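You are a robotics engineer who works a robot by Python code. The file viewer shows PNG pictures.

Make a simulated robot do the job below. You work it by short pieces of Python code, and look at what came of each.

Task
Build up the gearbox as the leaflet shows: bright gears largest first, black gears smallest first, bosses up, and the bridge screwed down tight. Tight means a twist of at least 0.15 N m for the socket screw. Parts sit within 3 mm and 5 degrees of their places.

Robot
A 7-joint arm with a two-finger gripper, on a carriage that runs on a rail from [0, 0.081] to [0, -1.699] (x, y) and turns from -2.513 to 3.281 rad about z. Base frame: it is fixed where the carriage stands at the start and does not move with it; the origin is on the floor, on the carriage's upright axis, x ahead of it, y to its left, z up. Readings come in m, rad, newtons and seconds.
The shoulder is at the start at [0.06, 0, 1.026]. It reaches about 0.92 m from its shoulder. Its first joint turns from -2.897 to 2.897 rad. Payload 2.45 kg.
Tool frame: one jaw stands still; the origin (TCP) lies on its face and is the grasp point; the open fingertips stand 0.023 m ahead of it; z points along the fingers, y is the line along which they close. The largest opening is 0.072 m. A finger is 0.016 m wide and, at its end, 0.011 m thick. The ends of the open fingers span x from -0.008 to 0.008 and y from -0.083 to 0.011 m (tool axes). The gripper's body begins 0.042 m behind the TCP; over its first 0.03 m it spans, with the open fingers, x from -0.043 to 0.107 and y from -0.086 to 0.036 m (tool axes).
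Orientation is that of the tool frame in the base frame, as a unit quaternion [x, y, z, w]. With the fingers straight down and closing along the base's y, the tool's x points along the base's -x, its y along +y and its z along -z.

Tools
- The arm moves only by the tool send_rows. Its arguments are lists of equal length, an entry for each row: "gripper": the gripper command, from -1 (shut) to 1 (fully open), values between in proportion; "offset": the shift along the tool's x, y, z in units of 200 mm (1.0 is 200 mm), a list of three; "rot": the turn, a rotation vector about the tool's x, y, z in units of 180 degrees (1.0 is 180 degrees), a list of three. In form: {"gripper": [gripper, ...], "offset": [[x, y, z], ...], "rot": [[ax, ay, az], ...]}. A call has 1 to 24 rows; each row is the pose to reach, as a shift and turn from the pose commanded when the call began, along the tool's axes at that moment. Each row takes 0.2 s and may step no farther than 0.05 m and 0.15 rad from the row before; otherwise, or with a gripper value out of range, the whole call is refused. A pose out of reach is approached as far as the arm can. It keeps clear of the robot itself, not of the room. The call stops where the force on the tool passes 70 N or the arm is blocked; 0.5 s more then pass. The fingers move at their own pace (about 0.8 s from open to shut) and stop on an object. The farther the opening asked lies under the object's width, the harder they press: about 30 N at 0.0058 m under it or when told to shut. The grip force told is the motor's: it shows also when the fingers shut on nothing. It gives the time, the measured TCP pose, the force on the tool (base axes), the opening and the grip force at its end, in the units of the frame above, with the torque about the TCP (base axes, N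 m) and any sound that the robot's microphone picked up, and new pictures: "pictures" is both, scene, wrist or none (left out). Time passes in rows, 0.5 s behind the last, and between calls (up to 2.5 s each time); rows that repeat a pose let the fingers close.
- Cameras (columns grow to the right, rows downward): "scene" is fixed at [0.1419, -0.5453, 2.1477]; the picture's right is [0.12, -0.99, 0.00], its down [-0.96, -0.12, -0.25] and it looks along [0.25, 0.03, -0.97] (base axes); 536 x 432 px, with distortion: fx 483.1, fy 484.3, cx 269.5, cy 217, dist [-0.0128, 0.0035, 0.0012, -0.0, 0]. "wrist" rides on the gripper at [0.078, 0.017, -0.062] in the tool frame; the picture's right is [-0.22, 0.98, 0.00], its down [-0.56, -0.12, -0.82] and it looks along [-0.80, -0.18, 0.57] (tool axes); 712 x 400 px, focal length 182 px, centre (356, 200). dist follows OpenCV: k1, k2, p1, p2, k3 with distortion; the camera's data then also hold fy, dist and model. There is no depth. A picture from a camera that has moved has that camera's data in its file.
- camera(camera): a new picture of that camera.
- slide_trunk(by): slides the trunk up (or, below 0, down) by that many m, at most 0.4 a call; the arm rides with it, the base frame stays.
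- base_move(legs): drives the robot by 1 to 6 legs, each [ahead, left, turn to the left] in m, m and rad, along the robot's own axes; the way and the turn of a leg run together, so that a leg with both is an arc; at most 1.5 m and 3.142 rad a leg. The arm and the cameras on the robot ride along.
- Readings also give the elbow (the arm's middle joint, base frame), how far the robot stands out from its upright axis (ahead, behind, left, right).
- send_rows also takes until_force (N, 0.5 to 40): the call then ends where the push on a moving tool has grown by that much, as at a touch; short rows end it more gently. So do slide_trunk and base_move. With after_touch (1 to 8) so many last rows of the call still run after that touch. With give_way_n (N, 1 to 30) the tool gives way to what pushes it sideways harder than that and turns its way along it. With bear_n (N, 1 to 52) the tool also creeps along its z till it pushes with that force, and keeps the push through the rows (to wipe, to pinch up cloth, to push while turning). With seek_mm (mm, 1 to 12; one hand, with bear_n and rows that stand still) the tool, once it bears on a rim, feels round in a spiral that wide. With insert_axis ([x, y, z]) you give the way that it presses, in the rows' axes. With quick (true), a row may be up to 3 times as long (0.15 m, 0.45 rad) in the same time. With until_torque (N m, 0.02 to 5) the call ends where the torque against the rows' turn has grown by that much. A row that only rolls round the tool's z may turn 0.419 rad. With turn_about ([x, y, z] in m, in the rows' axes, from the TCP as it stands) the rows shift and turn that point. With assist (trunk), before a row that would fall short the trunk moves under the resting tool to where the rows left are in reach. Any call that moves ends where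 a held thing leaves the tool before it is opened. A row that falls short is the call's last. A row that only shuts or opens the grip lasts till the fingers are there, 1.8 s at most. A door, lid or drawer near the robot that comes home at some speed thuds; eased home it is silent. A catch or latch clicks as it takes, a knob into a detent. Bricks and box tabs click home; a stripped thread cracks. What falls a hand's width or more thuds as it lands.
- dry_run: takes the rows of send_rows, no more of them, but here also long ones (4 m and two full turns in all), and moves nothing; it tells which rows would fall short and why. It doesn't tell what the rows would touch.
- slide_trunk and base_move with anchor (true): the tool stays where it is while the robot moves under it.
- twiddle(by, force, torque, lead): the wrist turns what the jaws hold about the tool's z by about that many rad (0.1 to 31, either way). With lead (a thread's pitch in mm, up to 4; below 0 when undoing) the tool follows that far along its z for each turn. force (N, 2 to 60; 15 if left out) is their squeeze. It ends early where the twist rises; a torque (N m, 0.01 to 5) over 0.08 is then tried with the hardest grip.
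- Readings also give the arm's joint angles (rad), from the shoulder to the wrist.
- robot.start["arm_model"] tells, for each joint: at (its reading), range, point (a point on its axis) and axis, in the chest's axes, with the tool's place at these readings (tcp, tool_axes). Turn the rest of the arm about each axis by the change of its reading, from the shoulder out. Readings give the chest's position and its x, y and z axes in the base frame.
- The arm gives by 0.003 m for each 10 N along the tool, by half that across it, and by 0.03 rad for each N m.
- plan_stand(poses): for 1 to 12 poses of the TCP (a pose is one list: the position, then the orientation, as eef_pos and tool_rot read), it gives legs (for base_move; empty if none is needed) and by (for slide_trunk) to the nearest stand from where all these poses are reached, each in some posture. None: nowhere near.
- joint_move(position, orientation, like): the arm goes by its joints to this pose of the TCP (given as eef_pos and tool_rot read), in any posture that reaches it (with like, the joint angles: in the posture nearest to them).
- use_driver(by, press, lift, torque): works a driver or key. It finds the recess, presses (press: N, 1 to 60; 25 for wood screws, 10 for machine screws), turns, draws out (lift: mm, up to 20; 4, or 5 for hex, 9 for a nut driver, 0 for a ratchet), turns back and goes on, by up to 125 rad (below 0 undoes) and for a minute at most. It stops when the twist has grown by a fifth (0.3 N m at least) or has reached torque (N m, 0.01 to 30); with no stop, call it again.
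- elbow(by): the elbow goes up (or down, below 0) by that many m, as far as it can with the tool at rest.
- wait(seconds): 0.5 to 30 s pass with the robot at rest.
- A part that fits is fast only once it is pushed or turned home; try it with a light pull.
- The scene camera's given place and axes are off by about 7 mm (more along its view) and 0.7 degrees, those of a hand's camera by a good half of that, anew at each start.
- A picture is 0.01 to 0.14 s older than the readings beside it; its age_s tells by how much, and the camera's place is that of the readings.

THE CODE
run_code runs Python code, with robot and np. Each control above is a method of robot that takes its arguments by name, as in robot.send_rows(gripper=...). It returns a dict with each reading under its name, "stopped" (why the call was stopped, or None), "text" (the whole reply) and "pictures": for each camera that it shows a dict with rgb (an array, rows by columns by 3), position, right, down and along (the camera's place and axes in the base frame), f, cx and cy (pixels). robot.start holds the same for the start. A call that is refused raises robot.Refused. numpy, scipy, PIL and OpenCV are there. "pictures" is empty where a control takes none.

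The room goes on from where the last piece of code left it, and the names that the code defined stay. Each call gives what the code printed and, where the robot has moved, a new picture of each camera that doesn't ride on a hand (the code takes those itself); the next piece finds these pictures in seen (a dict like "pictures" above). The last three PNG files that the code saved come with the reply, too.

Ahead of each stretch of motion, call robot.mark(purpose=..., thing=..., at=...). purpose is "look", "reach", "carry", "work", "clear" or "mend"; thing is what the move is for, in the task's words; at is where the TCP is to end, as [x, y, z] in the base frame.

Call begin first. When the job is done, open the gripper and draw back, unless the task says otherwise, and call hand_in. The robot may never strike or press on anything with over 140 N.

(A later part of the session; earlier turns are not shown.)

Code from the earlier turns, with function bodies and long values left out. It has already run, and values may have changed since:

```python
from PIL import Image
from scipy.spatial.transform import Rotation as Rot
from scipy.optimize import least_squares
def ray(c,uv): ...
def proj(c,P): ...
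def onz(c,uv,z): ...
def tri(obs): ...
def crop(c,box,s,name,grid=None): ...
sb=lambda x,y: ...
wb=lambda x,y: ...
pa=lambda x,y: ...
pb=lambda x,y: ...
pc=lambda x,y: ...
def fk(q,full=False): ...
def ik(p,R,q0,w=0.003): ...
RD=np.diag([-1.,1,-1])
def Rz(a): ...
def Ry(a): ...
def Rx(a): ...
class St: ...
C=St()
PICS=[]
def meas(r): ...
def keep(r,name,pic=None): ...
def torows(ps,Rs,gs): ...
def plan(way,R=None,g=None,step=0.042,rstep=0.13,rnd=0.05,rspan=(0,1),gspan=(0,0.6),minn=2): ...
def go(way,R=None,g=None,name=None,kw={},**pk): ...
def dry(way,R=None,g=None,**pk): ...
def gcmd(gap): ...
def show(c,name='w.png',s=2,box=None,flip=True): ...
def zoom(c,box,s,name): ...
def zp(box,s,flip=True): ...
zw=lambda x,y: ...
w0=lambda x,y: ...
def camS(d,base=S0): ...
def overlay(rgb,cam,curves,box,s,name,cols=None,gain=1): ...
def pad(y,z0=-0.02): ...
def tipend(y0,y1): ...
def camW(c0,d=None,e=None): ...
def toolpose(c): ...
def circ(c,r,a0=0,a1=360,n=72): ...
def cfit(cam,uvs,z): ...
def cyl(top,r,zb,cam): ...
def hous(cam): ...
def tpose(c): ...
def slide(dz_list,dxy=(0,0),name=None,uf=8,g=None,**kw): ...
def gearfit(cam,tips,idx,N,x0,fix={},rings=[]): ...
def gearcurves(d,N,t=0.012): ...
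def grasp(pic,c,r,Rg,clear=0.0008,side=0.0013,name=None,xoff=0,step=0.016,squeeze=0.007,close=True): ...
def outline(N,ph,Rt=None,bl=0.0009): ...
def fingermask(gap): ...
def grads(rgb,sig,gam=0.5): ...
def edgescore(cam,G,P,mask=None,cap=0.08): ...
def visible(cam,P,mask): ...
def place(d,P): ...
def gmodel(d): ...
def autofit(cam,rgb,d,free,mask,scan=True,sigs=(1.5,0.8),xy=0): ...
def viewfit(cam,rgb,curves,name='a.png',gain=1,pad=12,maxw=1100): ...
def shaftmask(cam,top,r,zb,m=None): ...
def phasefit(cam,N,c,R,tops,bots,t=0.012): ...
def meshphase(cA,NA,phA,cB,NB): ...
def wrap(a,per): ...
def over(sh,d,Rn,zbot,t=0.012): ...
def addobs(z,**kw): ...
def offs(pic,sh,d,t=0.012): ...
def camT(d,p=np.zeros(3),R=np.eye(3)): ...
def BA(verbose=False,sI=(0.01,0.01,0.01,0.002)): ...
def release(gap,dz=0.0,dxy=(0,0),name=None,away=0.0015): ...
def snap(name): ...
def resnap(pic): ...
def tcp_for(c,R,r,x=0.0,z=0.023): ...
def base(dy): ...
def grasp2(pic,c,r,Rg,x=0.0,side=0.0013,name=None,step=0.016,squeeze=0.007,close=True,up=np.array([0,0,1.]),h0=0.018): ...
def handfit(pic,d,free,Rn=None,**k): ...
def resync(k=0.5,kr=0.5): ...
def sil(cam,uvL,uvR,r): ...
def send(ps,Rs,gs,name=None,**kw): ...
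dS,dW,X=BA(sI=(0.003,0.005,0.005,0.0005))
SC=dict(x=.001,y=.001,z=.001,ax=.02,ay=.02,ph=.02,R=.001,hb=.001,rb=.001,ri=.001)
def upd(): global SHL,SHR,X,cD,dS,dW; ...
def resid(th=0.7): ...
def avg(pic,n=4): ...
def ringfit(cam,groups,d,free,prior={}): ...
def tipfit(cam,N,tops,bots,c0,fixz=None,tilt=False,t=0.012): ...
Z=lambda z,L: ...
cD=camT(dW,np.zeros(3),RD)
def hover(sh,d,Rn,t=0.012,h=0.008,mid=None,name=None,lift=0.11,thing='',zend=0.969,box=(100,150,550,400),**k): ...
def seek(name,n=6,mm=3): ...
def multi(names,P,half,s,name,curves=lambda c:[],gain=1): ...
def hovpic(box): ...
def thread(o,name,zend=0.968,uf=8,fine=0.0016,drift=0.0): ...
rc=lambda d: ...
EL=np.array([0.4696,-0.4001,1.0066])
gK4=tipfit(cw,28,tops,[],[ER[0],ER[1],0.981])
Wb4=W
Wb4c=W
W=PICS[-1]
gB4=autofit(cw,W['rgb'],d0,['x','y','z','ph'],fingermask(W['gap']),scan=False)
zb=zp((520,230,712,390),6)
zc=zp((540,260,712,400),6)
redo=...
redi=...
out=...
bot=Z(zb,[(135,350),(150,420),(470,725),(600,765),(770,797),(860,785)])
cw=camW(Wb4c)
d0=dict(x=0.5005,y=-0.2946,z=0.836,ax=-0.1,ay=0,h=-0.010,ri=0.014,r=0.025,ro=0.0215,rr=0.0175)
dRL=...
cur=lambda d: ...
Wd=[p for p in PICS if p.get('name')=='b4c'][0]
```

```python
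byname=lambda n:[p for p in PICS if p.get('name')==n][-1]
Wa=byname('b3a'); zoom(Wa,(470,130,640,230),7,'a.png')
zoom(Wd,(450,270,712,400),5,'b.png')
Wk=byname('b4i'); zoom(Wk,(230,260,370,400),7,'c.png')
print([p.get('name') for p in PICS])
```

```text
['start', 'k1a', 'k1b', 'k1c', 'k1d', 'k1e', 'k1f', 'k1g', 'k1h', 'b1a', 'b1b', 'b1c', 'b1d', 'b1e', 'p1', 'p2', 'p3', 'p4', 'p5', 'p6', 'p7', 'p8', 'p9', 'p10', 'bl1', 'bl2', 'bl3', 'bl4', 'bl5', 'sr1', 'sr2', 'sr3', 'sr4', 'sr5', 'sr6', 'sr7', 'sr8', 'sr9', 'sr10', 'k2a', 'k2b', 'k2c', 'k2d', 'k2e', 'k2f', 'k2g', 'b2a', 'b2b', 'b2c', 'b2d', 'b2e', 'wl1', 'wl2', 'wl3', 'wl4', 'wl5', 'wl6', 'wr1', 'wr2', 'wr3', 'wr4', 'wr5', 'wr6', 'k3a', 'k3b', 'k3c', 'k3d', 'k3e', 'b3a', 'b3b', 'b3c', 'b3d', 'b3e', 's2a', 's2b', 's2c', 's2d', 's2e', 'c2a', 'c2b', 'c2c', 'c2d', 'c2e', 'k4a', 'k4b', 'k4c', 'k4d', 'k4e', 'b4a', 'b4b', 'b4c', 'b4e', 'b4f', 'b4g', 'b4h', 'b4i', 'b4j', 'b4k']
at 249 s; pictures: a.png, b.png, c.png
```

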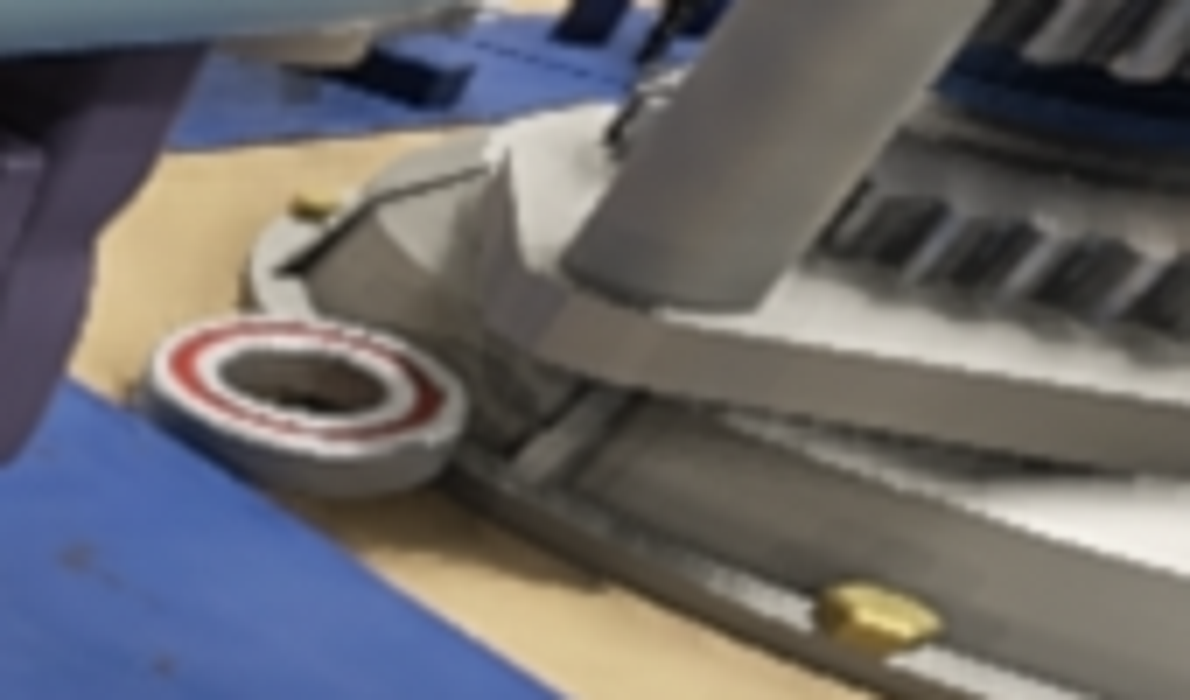

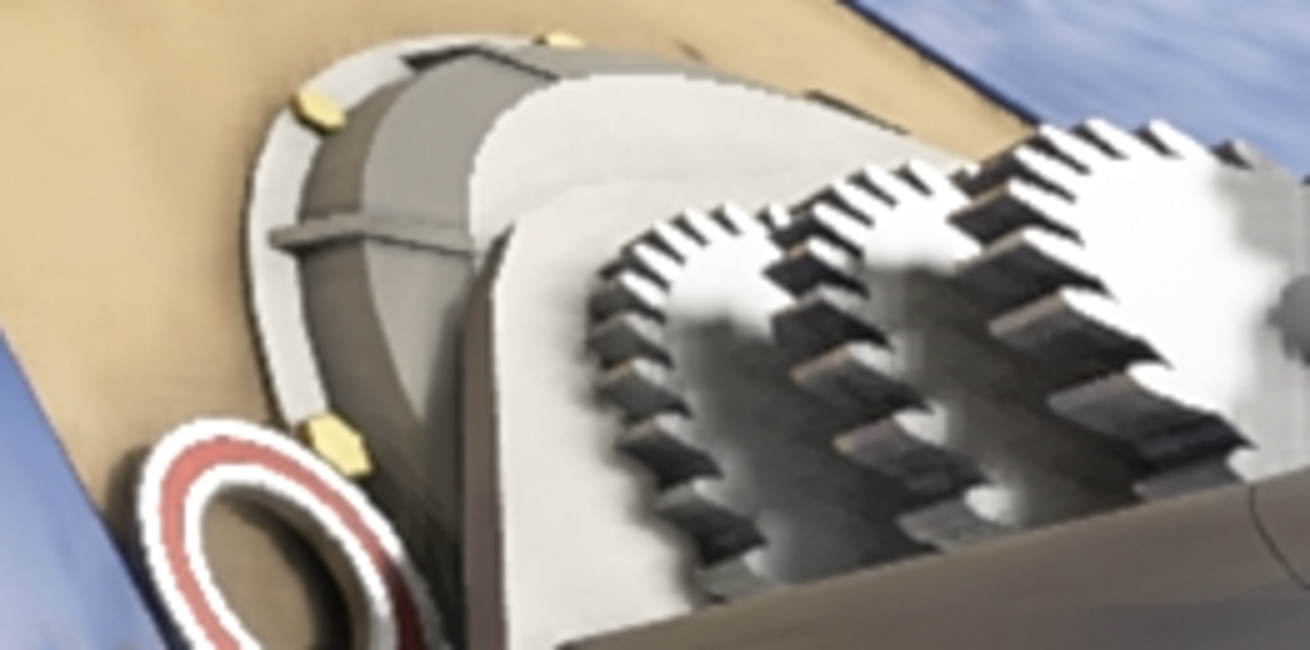

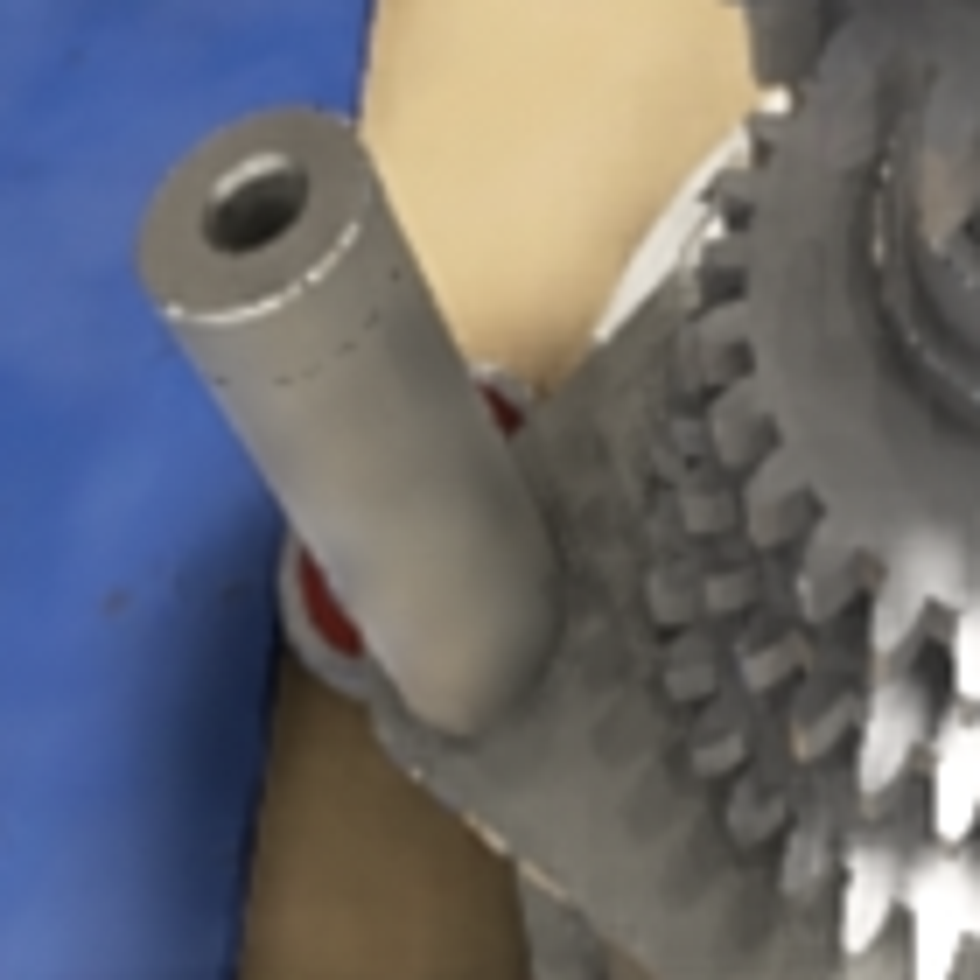

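```python
za=zp((470,130,640,230),7); zd=zp((450,270,712,400),5); zk=zp((230,260,370,400),7)
def mring(views,d,free,prior={}):
    def un(v): return {**d,**dict(zip(free,v))}
    val=lambda dd,k: dd[k] if isinstance(k,str) else k
    def f(v):
        dd=un(v); r=[]
        for cam,groups,sg in views:
          for rk,hk,uv in groups:
            cv=proj(cam,place(dd,circ([0,0,val(dd,hk)],val(dd,rk),n=361))); uv=np.array(uv)
            D=uv[:,None]-cv[None,:-1]; j=np.linalg.norm(D,axis=2).argmin(1); t=cv[j+1]-cv[(j-1)%360]; t/=np.linalg.norm(t,axis=1,keepdims=True); e=uv-cv[j]
            r+=list((e[:,0]*t[:,1]-e[:,1]*t[:,0])/sg)
        return np.r_[r,[(dd[k]-m)/s for k,(m,s) in prior.items()]]
    s=least_squares(f,[d[k] for k in free],x_scale=[SC.get(k,.001) for k in free],loss='soft_l1'); dd=un(s.x)
    print({k:round(float(v),4) for k,v in dd.items()},'rms',np.sqrt(np.mean(s.fun**2))); return dd
V=[(camW(Wb4c),[('ro',0,redo),('rr',0,redi),('r',0,out),('r','h',bot)],1.5),
   (camW(Wb4),[('ro',0,Z(zc,[(285,325),(320,268),(400,247),(520,265),(650,320),(800,420),(950,787),(820,760),(660,700),(500,600),(350,450)])),('rr',0,Z(zc,[(346,350),(380,298),(450,287),(560,312),(700,385),(850,505),(945,660),(860,716),(720,685),(560,600),(420,475)]))],1.0),
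   (camW(Wa),[('ro',0,Z(za,[(168,360),(210,328),(280,320),(360,337),(425,375),(443,408),(400,435),(330,440),(250,422),(190,392)]))],0.5),
   (camW(Wd),[('ro',0,Z(zd,[(160,510),(175,458),(220,435),(290,460),(360,525),(415,610),(200,635),(170,570)]))],0.7)]
dRL=mring(V,dRL,['x','y','z','ax','ay','h','r','ro','rr'])
# plate edge and flange
pe=np.r_[onz(camW(Wd),Z(zd,[(515,228),(497,270),(495,400),(500,520),(503,640)]),0.869),onz(camW(Wk),Z(zk,[(600,345),(540,405),(370,715),(410,775),(500,855),(570,905)]),0.869),onz(camW(Wa),Z(za,[(508,160),(520,260),(575,290),(665,322),(900,365),(1150,400)]),0.869)]
print(pe)
fl=onz(camW(Wd),Z(zd,[(380,42),(290,110),(250,190),(255,300),(280,405)]),0.828); print(fl, np.linalg.norm(fl[:,:2]-[0.4695,-0.44],axis=1))
print(onz(camW(Wd),Z(zd,[(337,443)]),0.832))
```

```text
{'x': 0.5013, 'y': -0.295, 'z': 0.8351, 'ax': -0.1516, 'ay': 0.0182, 'h': -0.0103, 'ri': 0.014, 'r': 0.0261, 'ro': 0.0223, 'rr': 0.0177} rms 1.0115445509990852
[[ 0.5382 -0.3774  0.869 ]
 [ 0.5321 -0.3642  0.869 ]
 [ 0.5134 -0.3392  0.869 ]
 [ 0.4986 -0.3212  0.869 ]
 [ 0.4861 -0.3055  0.869 ]
 [ 0.5071 -0.3335  0.869 ]
 [ 0.4992 -0.323   0.869 ]
 [ 0.462  -0.2991  0.869 ]
 [ 0.454  -0.3055  0.869 ]
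 [ 0.443  -0.3185  0.869 ]
 [ 0.4362 -0.328   0.869 ]
 [ 0.5217 -0.3483  0.869 ]
 [ 0.4826 -0.3005  0.869 ]
 [ 0.4711 -0.2973  0.869 ]
 [ 0.4587 -0.2991  0.869 ]
 [ 0.4399 -0.3184  0.869 ]
 [ 0.4241 -0.3408  0.869 ]]
[[ 0.5992 -0.4357  0.828 ]
 [ 0.5865 -0.3881  0.828 ]
 [ 0.5695 -0.3572  0.828 ]
 [ 0.5465 -0.3361  0.828 ]
 [ 0.5269 -0.3238  0.828 ]] [0.1298 0.128  0.1299 0.1293 0.1296]
[[ 0.5178 -0.3278  0.832 ]]
at 249 s; pictures: none, as the robot has not moved
```

```python
cT=camT(dW)  # tool frame
def rayT(u,v):
    return ray(cT,zw(u,v)) 
import numpy as np
for (u,v) in [(600,296),(700,294),(850,284),(1000,270),(1080,255)]:
    print((u,v),[onz(cT,zw(u,v),zz)[0] for zz in (-0.042,)])
for (u,v) in [(540,30),(700,32),(900,42),(1160,58),(520,45),(900,20),(700,0),(600,15),(800,25)]:
    d=onz(cT,zw(u,v),-0.072)[0]; print((u,v),d,onz(cT,zw(u,v),-0.09)[0])
Image.fromarray(Wa['rgb'][::-1,::-1].copy()).crop((230,0,620,170)).resize((1170,510),Image.BICUBIC).save('a.png')
print(robot.start['arm_model'])
```

```text
(600, 296) [array([ 0.0167,  0.0219, -0.042 ])]
(700, 294) [array([ 0.0195,  0.0053, -0.042 ])]
(850, 284) [array([ 0.0202, -0.0222, -0.042 ])]
(1000, 270) [array([ 0.0189, -0.0559, -0.042 ])]
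(1080, 255) [array([ 0.013 , -0.0832, -0.042 ])]
(540, 30) [ 0.0274  0.022  -0.072 ] [-0.0762  0.0335 -0.09  ]
(700, 32) [ 0.0296  0.0066 -0.072 ] [-0.0697 -0.0127 -0.09  ]
(900, 42) [ 0.0294 -0.0159 -0.072 ] [-0.0701 -0.0801 -0.09  ]
(1160, 58) [ 0.0276 -0.0562 -0.072 ] [-0.0756 -0.2008 -0.09  ]
(520, 45) [ 0.02    0.0253 -0.072 ] [-0.0983  0.0433 -0.09  ]
(900, 20) [ 0.0373 -0.0104 -0.072 ] [-0.0465 -0.0635 -0.09  ]
(700, 0) [ 0.0393  0.0084 -0.072 ] [-0.0405 -0.0071 -0.09  ]
(600, 15) [ 0.0337  0.0161 -0.072 ] [-0.0573  0.0159 -0.09  ]
(800, 25) [ 0.034  -0.0021 -0.072 ] [-0.0565 -0.0388 -0.09  ]
{'at': [1.31319, 0.1227, -0.37996, 1.54147, -0.51382, 1.7935, -2.25374], 'range': [[-2.86234, 2.86234], [-1.46608, 2.05949], [-2.56563, 2.56563], [0.03491, 2.56563], [-2.86234, 2.86234], [-2.86234, 2.86234], [-3.00197, 3.00197]], 'point': [[0.06, 0.0, -0.1684], [0.06, 0.0, 0.0], [0.0638, -0.0144, 0.1208], [0.0679, -0.0857, 0.3985], [0.0565, -0.1917, 0.4278], [0.0294, -0.4096, 0.4092], [0.0294, -0.4097, 0.3392]], 'axis': [[0.0, 0.0, -1.0], [0.967, 0.2548, 0.0], [0.0312, -0.1183, 0.9925], [0.9918, -0.1194, -0.0454], [-0.1229, -0.9888, -0.0844], [0.6717, -0.5466, -0.5], [0.0001, -0.0001, -1.0]], 'slides': [False, False, False, False, False, False, False], 'tcp': [0.0294, -0.4097, 0.2276], 'tool_axes': [[-1.0, 0.0001, -0.0001], [0.0001, 1.0, -0.0001], [0.0001, -0.0001, -1.0]]}
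at 249 s; pictures: a.png
```

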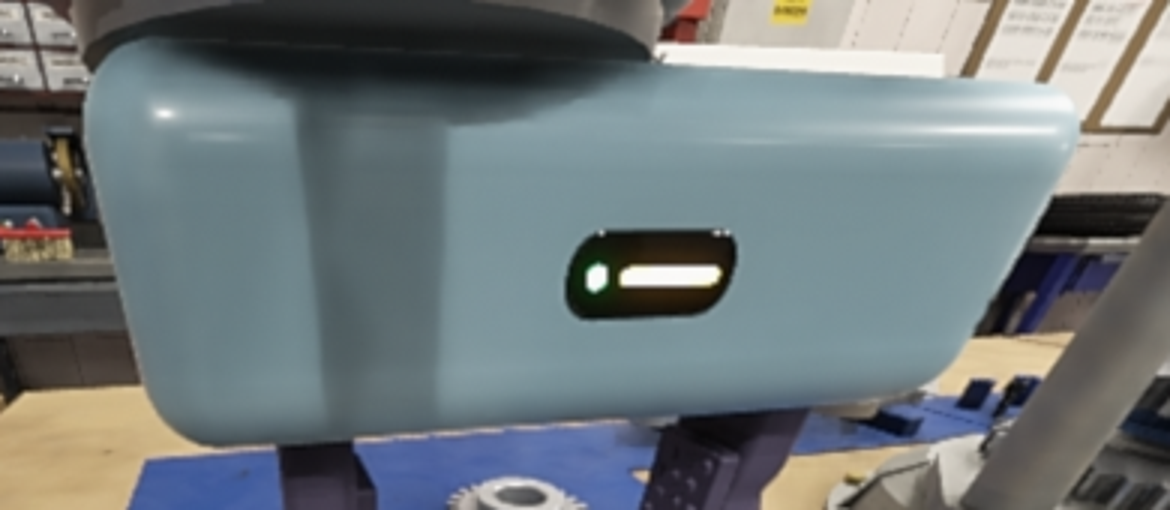

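```python
def boxpts(x0,x1,y0,y1,z0,z1,s=0.003):
    ax=[np.linspace(a,b,max(2,int(abs(b-a)/s)+1)) for a,b in ((x0,x1),(y0,y1),(z0,z1))]
    G=np.stack(np.meshgrid(*ax,indexing='ij'),-1); m=np.zeros(G.shape[:3],bool); m[[0,-1]]=True; m[:,[0,-1]]=True; m[:,:,[0,-1]]=True
    return G[m]
def handpts(gap):
    H={'fix':np.r_[boxpts(-.008,.008,0,.011,0.005,0.023,.002),boxpts(-.009,.009,0,.016,-0.042,0.005)],
       'mov':np.r_[boxpts(-.008,.008,-gap-.011,-gap,0.005,0.023,.002),boxpts(-.009,.009,-gap-.016,-gap,-0.042,0.005)],
       'body':boxpts(-.043,.025,-.086,.036,-.075,-.042),'cam':boxpts(.025,.107,-.02,.036,-.09,-.042),
       'wrist':np.concatenate([circ([0,0,-zz],0.055,n=60) for zz in np.arange(0.075,0.2,0.006)])}
    return H
poly=np.array([[0.5382,-0.3774],[0.5321,-0.3642],[0.4861,-0.3055],[0.4826,-0.3005],[0.4711,-0.2965],[0.4587,-0.2991],[0.454,-0.3055],[0.4241,-0.3408],[0.40,-0.40],[0.42,-0.52],[0.52,-0.52]],np.float32)
def dpoly(P):
    A=poly; B=np.roll(poly,-1,0); v=B-A; t=np.clip(((P[:,None,:2]-A)*v).sum(2)/(v*v).sum(1),0,1); d=np.linalg.norm(P[:,None,:2]-A-t[...,None]*v,axis=2).min(1)
    cr=v[:,0]*(P[:,None,1]-A[:,1])-v[:,1]*(P[:,None,0]-A[:,0]); return np.where((cr>0).all(1),-d,d)
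def prism(dr,P,z0,z1):
    dz=np.maximum(z0-P[:,2],P[:,2]-z1); return np.where((dr>0)&(dz>0),np.hypot(dr,dz),np.maximum(dr,dz))
rad=lambda P,c,r:np.linalg.norm(P[:,:2]-c,axis=1)-r
def obst(P):
    return dict(post=prism(rad(P,[0.4695,-0.3147],0.011),P,0.86,0.991),plate=prism(dpoly(P),P,0.857,0.870),flange=prism(rad(P,[0.4695,-0.44],0.130),P,0.8,0.8285),
      house=prism(rad(P,[0.4695,-0.44],0.118),P,0.8,0.857),bolt=prism(rad(P,[0.5178,-0.3278],0.007),P,0.8,0.833),mat=prism(-0.270-P[:,1],P,0.8,0.826),bench=P[:,2]-0.822,gears=prism(rad(P,[0.4695,-0.40],0.06),P,0.87,1.0))
def clear(p,R,gap):
    out=[]
    for k,Q in handpts(gap).items():
        for o,d in obst(p+Q@R.T).items(): out.append((round(d.min()*1e3,1),k,o))
    return sorted(out)
Rring=Rot.from_rotvec([dRL['ax'],dRL['ay']*0.5,0]).as_matrix(); cring=np.array([dRL['x'],dRL['y'],dRL['z']])
def gpose(yaw,lean,depth,xo=0.0,r=0.026,side=0.0015):
    R=Rring@Rz(yaw)@RD@Ry(-lean)   # lean about the closing axis
    c=cring-Rring[:,2]*depth
    return tcp_for(c,R,r+side,x=xo),R
for yaw in (-105,-115,-125):
  for lean in (12,15,18):
    p,R=gpose(yaw,-lean,0.0072,xo=-0.002)
    if R[:,2]@(Rring@Rz(yaw)@RD)[:,0]>0: p,R=gpose(yaw,lean,0.0072,xo=-0.002); s=1
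    else: s=-1
    print(yaw,lean*s,np.round(R[:,2],2),clear(p,R,0.059)[:6])
```

```text
-105 12 [-0.06 -0.35 -0.94] [(np.float64(-0.4), 'body', 'post'), (np.float64(1.1), 'mov', 'bench'), (np.float64(3.3), 'fix', 'bench'), (np.float64(4.9), 'mov', 'mat'), (np.float64(11.6), 'mov', 'plate'), (np.float64(13.4), 'fix', 'flange')]
-105 15 [-0.08 -0.39 -0.92] [(np.float64(0.7), 'mov', 'bench'), (np.float64(2.8), 'fix', 'bench'), (np.float64(3.5), 'body', 'post'), (np.float64(4.6), 'mov', 'mat'), (np.float64(12.8), 'mov', 'plate'), (np.float64(13.5), 'fix', 'flange')]
-105 18 [-0.09 -0.44 -0.89] [(np.float64(0.2), 'mov', 'bench'), (np.float64(2.3), 'fix', 'bench'), (np.float64(4.3), 'mov', 'mat'), (np.float64(7.5), 'body', 'post'), (np.float64(11.6), 'cam', 'mat'), (np.float64(13.7), 'fix', 'flange')]
-115 12 [-0.1  -0.33 -0.94] [(np.float64(-0.8), 'mov', 'mat'), (np.float64(0.1), 'mov', 'bench'), (np.float64(3.0), 'body', 'post'), (np.float64(4.0), 'fix', 'bench'), (np.float64(8.9), 'fix', 'flange'), (np.float64(9.2), 'fix', 'bolt')]
-115 15 [-0.12 -0.38 -0.92] [(np.float64(-0.7), 'mov', 'mat'), (np.float64(-0.3), 'mov', 'bench'), (np.float64(3.6), 'fix', 'bench'), (np.float64(7.0), 'body', 'post'), (np.float64(9.1), 'fix', 'flange'), (np.float64(9.3), 'fix', 'bolt')]
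-115 18 [-0.14 -0.42 -0.9 ] [(np.float64(-1.2), 'mov', 'mat'), (np.float64(-0.8), 'mov', 'bench'), (np.float64(3.1), 'fix', 'bench'), (np.float64(9.3), 'fix', 'flange'), (np.float64(9.5), 'fix', 'bolt'), (np.float64(11.0), 'body', 'post')]
-125 12 [-0.13 -0.32 -0.94] [(np.float64(-4.7), 'mov', 'mat'), (np.float64(-0.7), 'mov', 'bench'), (np.float64(4.0), 'fix', 'bolt'), (np.float64(4.8), 'fix', 'bench'), (np.float64(4.8), 'fix', 'flange'), (np.float64(5.3), 'body', 'post')]
-125 15 [-0.16 -0.36 -0.92] [(np.float64(-5.2), 'mov', 'mat'), (np.float64(-1.2), 'mov', 'bench'), (np.float64(4.1), 'fix', 'bolt'), (np.float64(4.3), 'fix', 'bench'), (np.float64(5.1), 'fix', 'flange'), (np.float64(9.2), 'body', 'post')]
-125 18 [-0.19 -0.39 -0.9 ] [(np.float64(-5.2), 'mov', 'mat'), (np.float64(-1.7), 'mov', 'bench'), (np.float64(3.8), 'fix', 'bench'), (np.float64(4.2), 'fix', 'bolt'), (np.float64(5.5), 'fix', 'flange'), (np.float64(13.2), 'body', 'post')]
at 249 s; pictures: none, as the robot has not moved
```

```python
pG,RG=gpose(-108,15,0.0063,xo=-0.002); print(pG,RG,clear(pG,RG,0.059)[:5])
pH=pG-RG[:,2]*0.042
way=[C.p+[0,0,0.05],[0.515,-0.25,1.045],pH-RG[:,2]*0.05,pH]
ps,Rs,gs=plan(way,RG,gcmd(0.060),rnd=0.04,rspan=(0.12,0.85),gspan=(0.2,0.7)); print(len(ps))
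for p,R in zip(ps,Rs): print(p,clear(p,R,0.06)[:2])
```

```text
[ 0.53   -0.2937  0.8502] [[ 0.2955  0.9512 -0.0886]
 [ 0.8688 -0.3061 -0.3892]
 [-0.3973  0.038  -0.9169]] [(np.float64(1.2), 'mov', 'bench'), (np.float64(2.9), 'mov', 'mat'), (np.float64(3.9), 'fix', 'bench'), (np.float64(4.8), 'body', 'post'), (np.float64(12.5), 'fix', 'flange')]
22
[ 0.4694 -0.3748  1.0137] [(np.float64(-9.3), 'fix', 'gears'), (np.float64(-9.3), 'mov', 'gears')]
[ 0.4699 -0.3735  1.0288] [(np.float64(5.8), 'fix', 'gears'), (np.float64(5.8), 'mov', 'gears')]
[ 0.4721 -0.3673  1.0424] [(np.float64(19.3), 'fix', 'gears'), (np.float64(19.4), 'mov', 'gears')]
[ 0.4764 -0.3555  1.0505] [(np.float64(27.0), 'fix', 'gears'), (np.float64(28.7), 'mov', 'gears')]
[ 0.4816 -0.3414  1.0523] [(np.float64(28.9), 'fix', 'gears'), (np.float64(31.6), 'mov', 'gears')]
[ 0.4868 -0.3271  1.0514] [(np.float64(31.4), 'fix', 'gears'), (np.float64(31.4), 'mov', 'gears')]
[ 0.492  -0.3129  1.0502] [(np.float64(30.9), 'mov', 'gears'), (np.float64(36.1), 'fix', 'post')]
[ 0.4972 -0.2986  1.049 ] [(np.float64(30.1), 'mov', 'gears'), (np.float64(38.4), 'fix', 'post')]
[ 0.5025 -0.2844  1.0477] [(np.float64(30.8), 'mov', 'gears'), (np.float64(38.4), 'mov', 'post')]
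[ 0.508  -0.2708  1.044 ] [(np.float64(32.4), 'mov', 'gears'), (np.float64(34.3), 'mov', 'post')]
[ 0.5138 -0.2598  1.0355] [(np.float64(28.1), 'mov', 'post'), (np.float64(37.2), 'mov', 'gears')]
[ 0.5189 -0.2539  1.0226] [(np.float64(19.1), 'mov', 'post'), (np.float64(44.0), 'mov', 'gears')]
[ 0.5227 -0.2527  1.008 ] [(np.float64(17.1), 'mov', 'post'), (np.float64(51.7), 'mov', 'gears')]
[ 0.5259 -0.2537  0.9932] [(np.float64(23.3), 'mov', 'post'), (np.float64(58.6), 'mov', 'gears')]
[ 0.529  -0.2548  0.9783] [(np.float64(29.5), 'mov', 'post'), (np.float64(47.4), 'body', 'post')]
[ 0.5319 -0.2561  0.9634] [(np.float64(35.4), 'mov', 'post'), (np.float64(38.3), 'body', 'post')]
[ 0.534  -0.2583  0.9486] [(np.float64(34.6), 'body', 'post'), (np.float64(40.4), 'mov', 'post')]
[ 0.5353 -0.2615  0.9337] [(np.float64(36.8), 'body', 'post'), (np.float64(44.5), 'mov', 'post')]
[ 0.5357 -0.2656  0.9191] [(np.float64(33.2), 'body', 'post'), (np.float64(40.8), 'mov', 'post')]
[ 0.5352 -0.2707  0.9048] [(np.float64(28.3), 'body', 'post'), (np.float64(31.9), 'mov', 'plate')]
[ 0.5343 -0.275   0.8943] [(np.float64(23.9), 'body', 'post'), (np.float64(24.4), 'mov', 'plate')]
[ 0.5338 -0.2774  0.8887] [(np.float64(21.5), 'body', 'post'), (np.float64(21.6), 'mov', 'plate')]
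at 249 s; pictures: none, as the robot has not moved
```

```python
dry(way+[pG],RG,gcmd(0.060),rnd=0.04,rspan=(0.12,0.75))
```

```text
25 every row is in reach
at 249 s; pictures: scene
```

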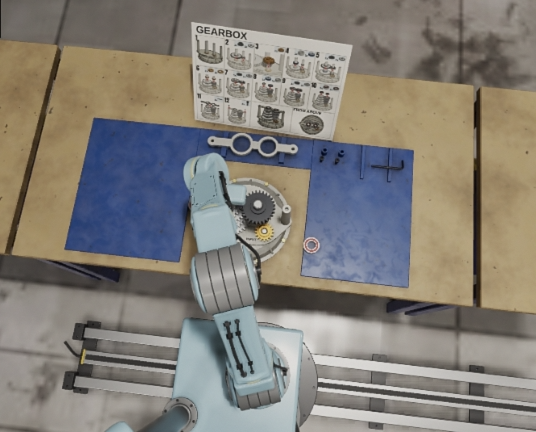

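```python
robot.mark(purpose='reach',thing='large red bearing',at=[float(v) for v in pG])
r=go(way,RG,gcmd(0.060),name='rl1',rnd=0.04,rspan=(0.12,0.85),gspan=(0.2,0.7))
W=PICS[-1]; avg(W,3); show(W); cw=camW(W)
z=viewfit(cw,W['rgb'],cur(dRL),'a.png',pad=16)
```

```text
rl1 stop None pos [ 0.5342 -0.2758  0.8908] err mm [0.4 1.6 2.1] rot err deg [-0.14 -0.21  0.3 ] F [0.0, 0.5, 0.7] T [-0.01, -0.01, -0.01] gap 0.0595 grip 0.1 q [-0.838, 0.901, -0.442, 1.518, -0.302, 1.241, 2.026] []
a.png (338, 225, 438, 313) 10
at 254 s; pictures: scene, w.png, a.png
```

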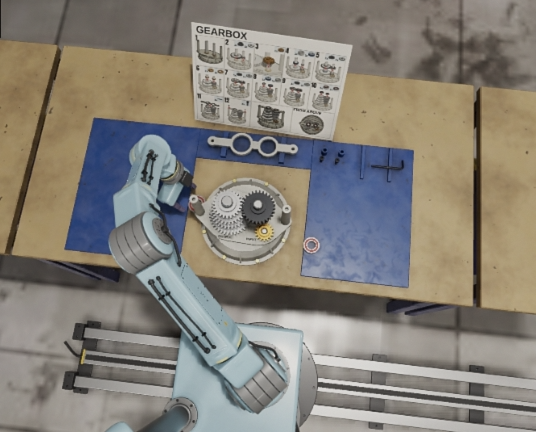

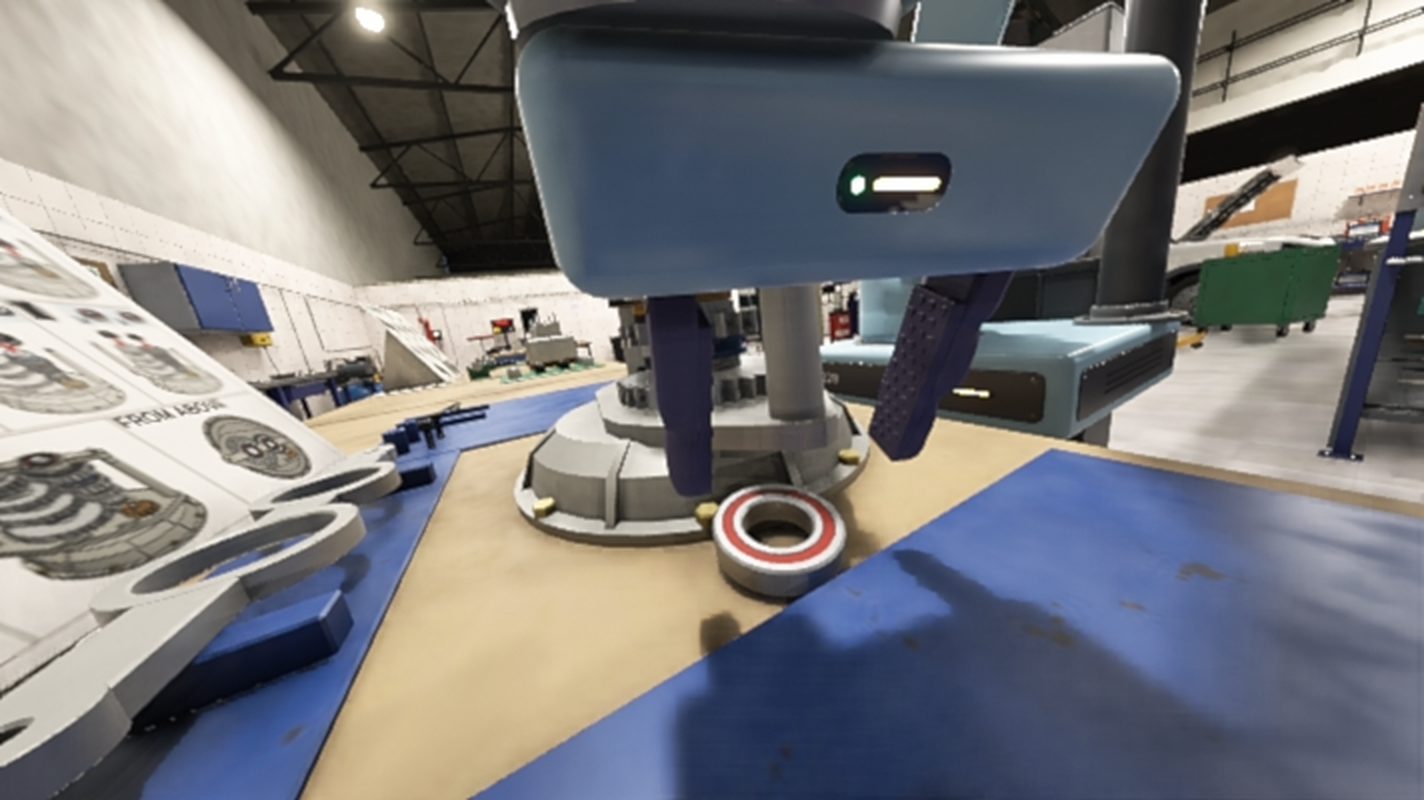

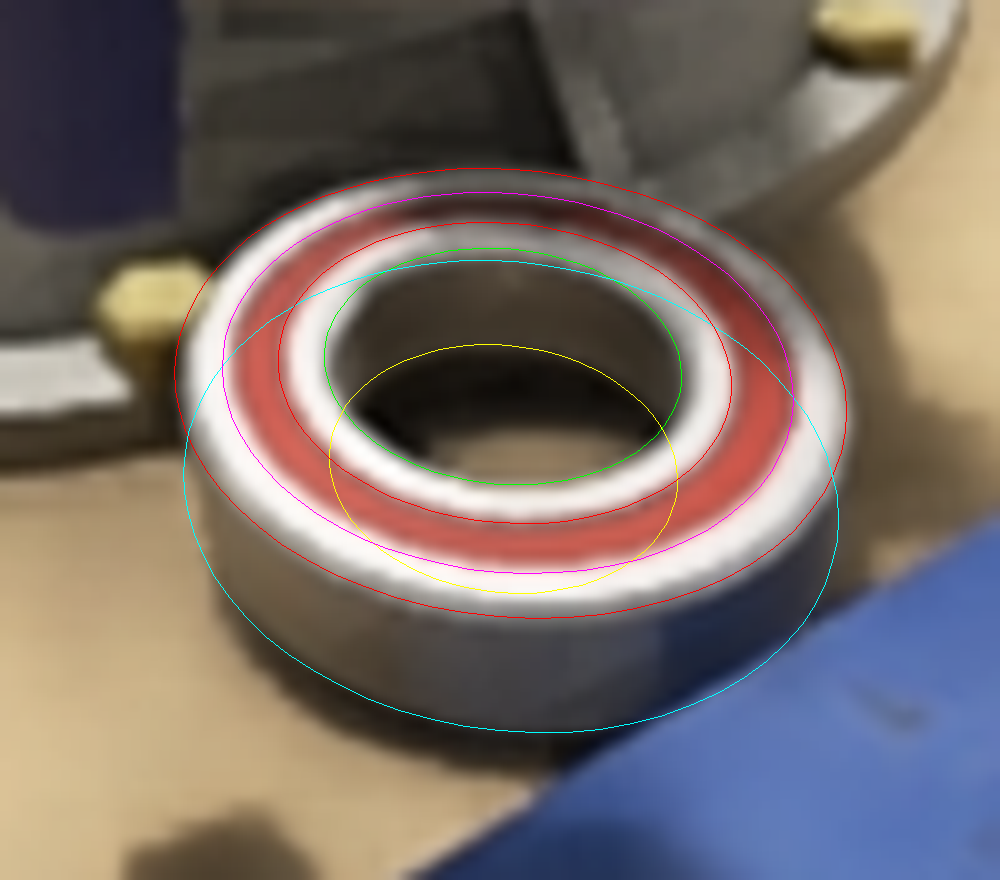

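```python
p0,R0=tpose(W); tg=pG+(W['cp']-p0)-RG[:,1]*0.0002; print(tg)
ps=[tg-RG[:,2]*h for h in (0.030,0.018,0.009,0.003,0.0)]
r=send(ps,[RG]*5,[gcmd(0.059)]*5,'rl2',until_force=4)
W=PICS[-1]; avg(W,2); show(W); cw=camW(W)
z=viewfit(cw,W['rgb'],cur(dRL),'a.png',pad=16)
```

```text
[ 0.5295 -0.2947  0.8485]
rl2 stop None pos [ 0.5305 -0.2932  0.8503] err mm [1.  1.5 1.8] rot err deg [-0.14 -0.21  0.3 ] F [1.2, -0.4, 0.5] T [0.03, 0.04, 0.01] gap 0.0595 grip 0.0 q [-0.819, 0.946, -0.433, 1.581, -0.248, 1.107, 2.061] []
a.png (338, 187, 453, 273) 9
at 256 s; pictures: scene, w.png, a.png
```

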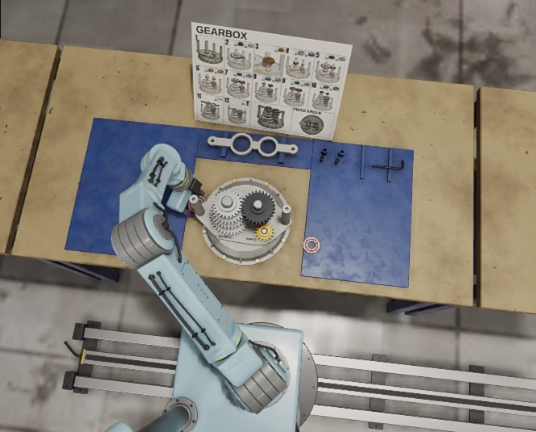

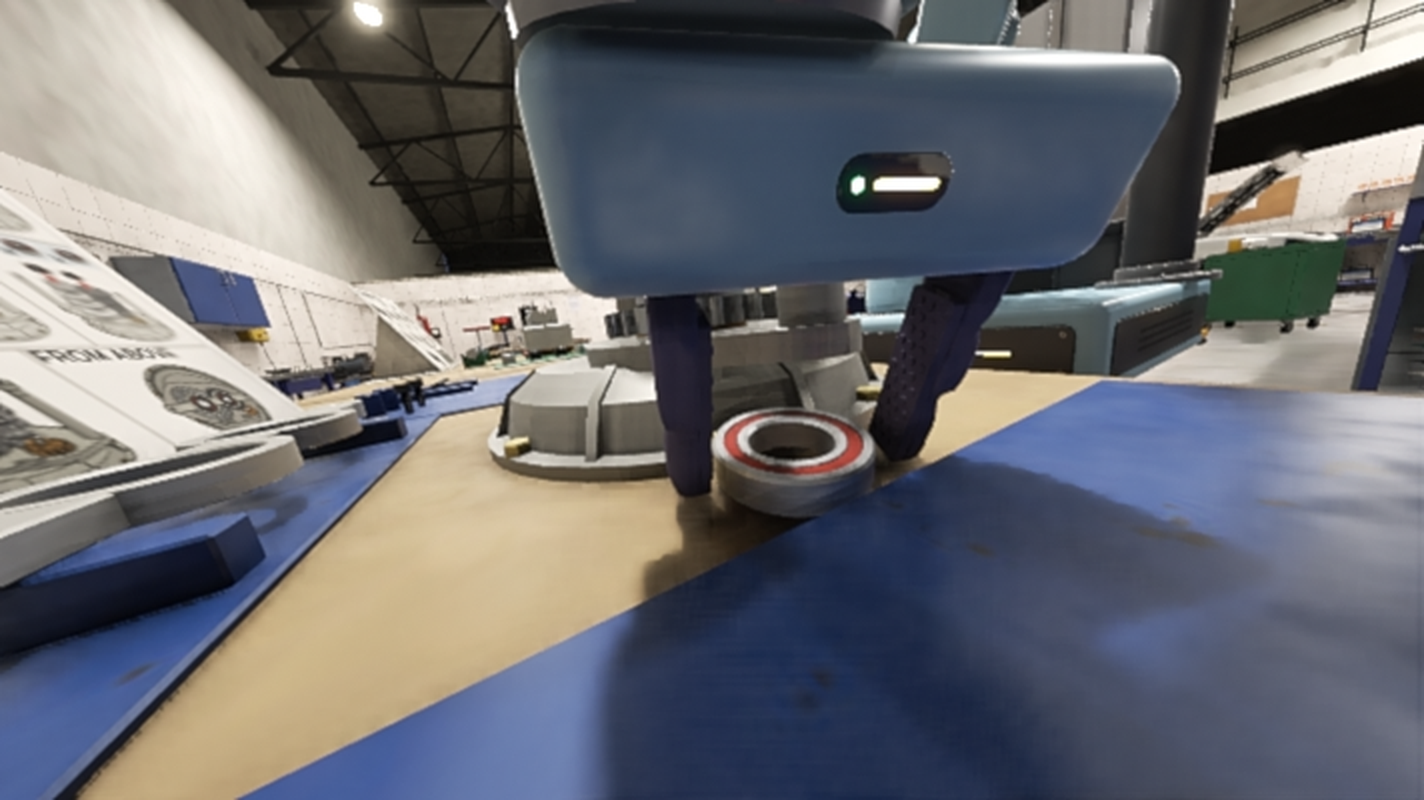

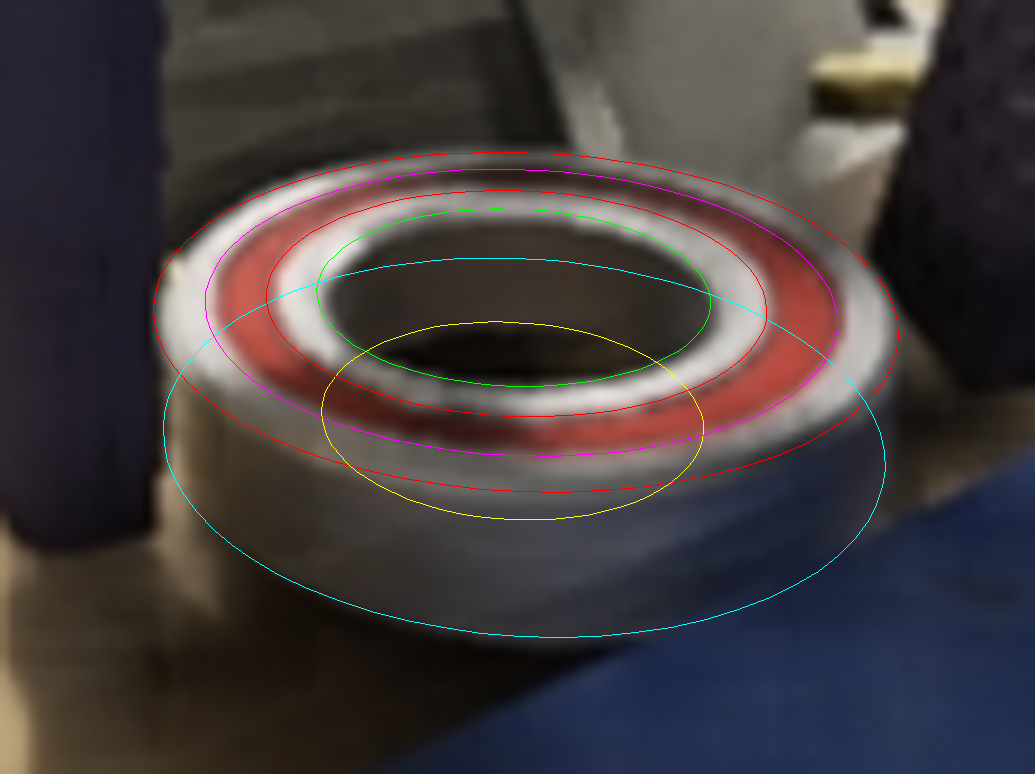

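```python
t2=C.p-RG[:,1]*0.0012+[0,0,-0.0005]
r=send([t2,t2,t2],[RG]*3,[gcmd(0.054),-1,-1],'rl3')
W=PICS[-1]; avg(W,3)
p0,R0=tpose(W)
M=RD@R0.T
cD0=M@(cring-p0); rv=Rot.from_matrix(M@Rring).as_matrix()[:,2]
dh=dict(dRL); dh.update(x=cD0[0],y=-0.0252,z=cD0[2],ax=float(-np.arcsin(rv[1])),ay=float(np.arcsin(rv[0]))); print(dh)
z=viewfit(cD,W['rgb'],[cur(dh)[4]],'a.png',pad=22,gain=1.3)
```

```text
rl3 stop None pos [ 0.5303 -0.2916  0.8479] err mm [ 1.9  2.7 -0.1] rot err deg [-0.14 -0.21  0.3 ] F [-0.9, -0.1, -0.3] T [0.05, 0.0, 0.0] gap 0.0509 grip 29.5 q [-0.82, 0.948, -0.433, 1.583, -0.246, 1.105, 2.063] ['mean force: [0.12, -0.23, 0.59]']
{'x': np.float64(0.004932879987967842), 'y': -0.0252, 'z': np.float64(-0.01521302858363739), 'ax': -0.0033950200935355702, 'ay': 0.26324559103050366, 'h': np.float64(-0.010316902232817315), 'ri': 0.014, 'r': np.float64(0.02606477586167074), 'ro': np.float64(0.022253702813006176), 'rr': np.float64(0.01772855310587913)}
a.png (334, 181, 448, 256) 9
at 257 s; pictures: scene, a.png
```

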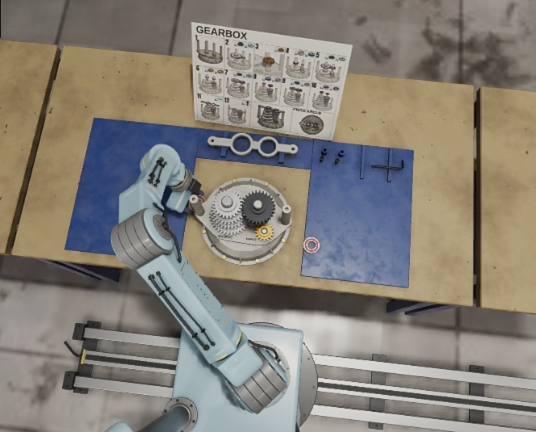

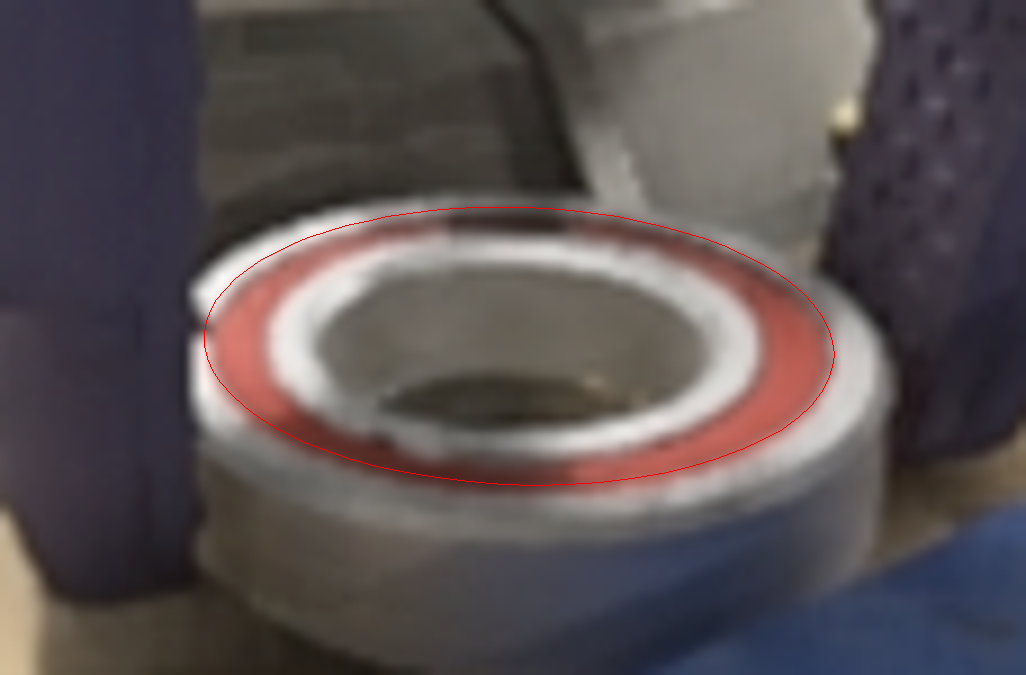

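```python
dh.update(z=-0.0156,x=0.0047)
def under(d):
    u=place(d,np.array([[0,0,d['h']]]))[0]; return dict(x=u[0],y=u[1],z=u[2])
def level(d,yaw=0): return Rz(yaw)@Rot.from_rotvec([d['ax'],d['ay'],0]).as_matrix().T@RD
Rn=level(dh); tg=over(EL,under(dh),Rn,EL[2]+0.008,t=0); print(tg)
n=np.array([0.62,0.78,0])
way=[C.p+[0,0,0.008],C.p+n*0.028+[0,0,0.032],C.p+n*0.045+[0,0,0.12],np.array([0.535,-0.275,1.055]),tg+[0,0,0.018],tg]
pk=dict(rnd=0.03,rspan=(0.30,0.93),step=0.036)
ps,Rs,gs=plan(way,Rn,-1,**pk); print(len(ps))
ringT=np.concatenate([place(dh,circ([0,0,hh],0.026)) for hh in (0,dh['h'])])@RD   # tool frame
for p,R in zip(ps,Rs):
    o=obst(p+ringT@R.T); print(p,clear(p,R,0.051)[:2],sorted([(round(v.min()*1e3,1),k) for k,v in o.items()])[:3])
```

```text
[ 0.461  -0.375   1.0388]
25
[ 0.5299 -0.2924  0.8555] [(np.float64(6.0), 'body', 'post'), (np.float64(6.2), 'mov', 'mat')] [(np.float64(2.2), 'mat'), (np.float64(3.0), 'bolt'), (np.float64(3.8), 'house')]
[ 0.5359 -0.2848  0.8664] [(np.float64(13.8), 'mov', 'mat'), (np.float64(15.1), 'body', 'post')] [(np.float64(3.8), 'plate'), (np.float64(12.2), 'post'), (np.float64(12.6), 'house')]
[ 0.542  -0.2771  0.8772] [(np.float64(23.7), 'mov', 'plate'), (np.float64(24.3), 'body', 'post')] [(np.float64(12.0), 'plate'), (np.float64(20.2), 'post'), (np.float64(21.7), 'house')]
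[ 0.546  -0.2721  0.8904] [(np.float64(29.8), 'mov', 'plate'), (np.float64(30.3), 'body', 'post')] [(np.float64(18.1), 'plate'), (np.float64(26.1), 'post'), (np.float64(30.8), 'house')]
[ 0.5486 -0.2689  0.9044] [(np.float64(34.1), 'body', 'post'), (np.float64(36.5), 'mov', 'plate')] [(np.float64(25.8), 'plate'), (np.float64(30.1), 'post'), (np.float64(41.8), 'house')]
[ 0.5504 -0.2666  0.9188] [(np.float64(36.8), 'body', 'post'), (np.float64(43.1), 'mov', 'post')] [(np.float64(32.9), 'post'), (np.float64(37.1), 'plate'), (np.float64(54.1), 'house')]
[ 0.5521 -0.2644  0.9332] [(np.float64(39.4), 'body', 'post'), (np.float64(45.7), 'mov', 'post')] [(np.float64(35.6), 'post'), (np.float64(50.2), 'plate'), (np.float64(57.2), 'gears')]
[ 0.5536 -0.2625  0.9477] [(np.float64(39.2), 'body', 'post'), (np.float64(44.7), 'mov', 'post')] [(np.float64(37.2), 'post'), (np.float64(58.3), 'gears'), (np.float64(63.4), 'plate')]
[ 0.5538 -0.2617  0.9623] [(np.float64(38.5), 'body', 'post'), (np.float64(38.6), 'mov', 'post')] [(np.float64(36.5), 'post'), (np.float64(56.5), 'gears'), (np.float64(76.2), 'plate')]
[ 0.5528 -0.262   0.9769] [(np.float64(31.6), 'mov', 'post'), (np.float64(44.1), 'body', 'post')] [(np.float64(34.5), 'post'), (np.float64(53.4), 'gears'), (np.float64(89.0), 'plate')]
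[ 0.5505 -0.2635  0.9913] [(np.float64(24.1), 'mov', 'post'), (np.float64(53.1), 'body', 'post')] [(np.float64(31.2), 'post'), (np.float64(49.0), 'gears'), (np.float64(101.7), 'plate')]
[ 0.5471 -0.266   1.0053] [(np.float64(17.0), 'mov', 'post'), (np.float64(45.6), 'mov', 'gears')] [(np.float64(27.2), 'post'), (np.float64(43.7), 'gears'), (np.float64(114.3), 'plate')]
[ 0.5437 -0.2685  1.0194] [(np.float64(15.7), 'mov', 'post'), (np.float64(36.7), 'mov', 'gears')] [(np.float64(24.4), 'post'), (np.float64(38.6), 'gears'), (np.float64(127.3), 'plate')]
[ 0.54   -0.2715  1.0332] [(np.float64(21.0), 'mov', 'post'), (np.float64(32.0), 'mov', 'gears')] [(np.float64(28.2), 'post'), (np.float64(35.5), 'gears'), (np.float64(140.3), 'plate')]
[ 0.5343 -0.2774  1.0452] [(np.float64(31.1), 'mov', 'post'), (np.float64(32.3), 'mov', 'gears')] [(np.float64(34.4), 'post'), (np.float64(34.5), 'gears'), (np.float64(151.5), 'plate')]
[ 0.5264 -0.2869  1.0529] [(np.float64(31.8), 'mov', 'gears'), (np.float64(39.4), 'mov', 'post')] [(np.float64(33.5), 'gears'), (np.float64(38.9), 'post'), (np.float64(158.5), 'plate')]
[ 0.5177 -0.2984  1.0554] [(np.float64(32.1), 'mov', 'gears'), (np.float64(44.2), 'mov', 'post')] [(np.float64(32.6), 'gears'), (np.float64(40.2), 'post'), (np.float64(160.7), 'plate')]
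[ 0.509  -0.3101  1.0556] [(np.float64(32.2), 'mov', 'gears'), (np.float64(49.1), 'fix', 'gears')] [(np.float64(31.8), 'gears'), (np.float64(40.3), 'post'), (np.float64(161.0), 'plate')]
[ 0.5003 -0.3219  1.0559] [(np.float64(32.3), 'mov', 'gears'), (np.float64(39.4), 'fix', 'gears')] [(np.float64(31.5), 'gears'), (np.float64(41.1), 'post'), (np.float64(161.4), 'plate')]
[ 0.4915 -0.3337  1.0561] [(np.float64(32.4), 'mov', 'gears'), (np.float64(33.2), 'fix', 'gears')] [(np.float64(31.7), 'gears'), (np.float64(43.2), 'post'), (np.float64(161.7), 'plate')]
[ 0.4828 -0.3455  1.0563] [(np.float64(32.0), 'fix', 'gears'), (np.float64(32.3), 'mov', 'gears')] [(np.float64(32.0), 'gears'), (np.float64(47.0), 'post'), (np.float64(162.0), 'plate')]
[ 0.4741 -0.3573  1.0561] [(np.float64(31.8), 'fix', 'gears'), (np.float64(31.8), 'mov', 'gears')] [(np.float64(31.9), 'gears'), (np.float64(52.1), 'post'), (np.float64(161.9), 'plate')]
[ 0.4657 -0.3686  1.0526] [(np.float64(28.1), 'mov', 'gears'), (np.float64(28.3), 'fix', 'gears')] [(np.float64(28.4), 'gears'), (np.float64(56.4), 'post'), (np.float64(158.4), 'plate')]
[ 0.4615 -0.3743  1.0446] [(np.float64(20.1), 'mov', 'gears'), (np.float64(20.3), 'fix', 'gears')] [(np.float64(20.4), 'gears'), (np.float64(56.1), 'post'), (np.float64(150.4), 'plate')]
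[ 0.461  -0.375   1.0388] [(np.float64(14.3), 'mov', 'gears'), (np.float64(14.6), 'fix', 'gears')] [(np.float64(14.6), 'gears'), (np.float64(53.9), 'post'), (np.float64(144.6), 'plate')]
at 257 s; pictures: none, as the robot has not moved
```

```python
robot.mark(purpose='carry',thing='large red bearing',at=[float(tg[0]),float(tg[1]),1.013])
p0=C.p.copy()
ps=[p0+n*a+[0,0,b] for a,b in ((0.0005,0.004),(0.004,0.009),(0.012,0.014),(0.024,0.024),(0.034,0.042),(0.040,0.066),(0.043,0.09))]
r=send(ps,[RG]*len(ps),[-1]*len(ps))
if r['stopped'] is None:
    r=go([p0+n*0.045+[0,0,0.13],np.array([0.535,-0.275,1.055]),tg+[0,0,0.018],tg],Rn,-1,name='rl4',rnd=0.03,rspan=(0.0,0.9),step=0.036)
W=hovpic((150,100,600,350))
z=viewfit(cD,W['rgb'],[cur(dh)[4]],'b.png',pad=22)
```

```text
None stop None pos [ 0.5555 -0.2607  0.9387] err mm [0.5 0.1 0.7] rot err deg [-0.14 -0.21  0.3 ] F [0.1, 0.9, -1.1] T [0.0, -0.03, 0.04] gap 0.0504 grip 29.0 q [-0.833, 0.885, -0.464, 1.374, -0.37, 1.436, 1.936] []
rl4 stop None pos [ 0.4608 -0.3738  1.0402] err mm [-0.2  1.2  1.4] rot err deg [ 0.15 -0.2   0.02] F [-0.7, -0.2, -0.6] T [0.06, -0.01, 0.03] gap 0.0504 grip 29.1 q [-0.44, 0.216, -0.056, 2.131, -0.321, 0.637, 0.349] []
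b.png (334, 182, 448, 257) 9
at 263 s; pictures: scene, a.png, b.png
```

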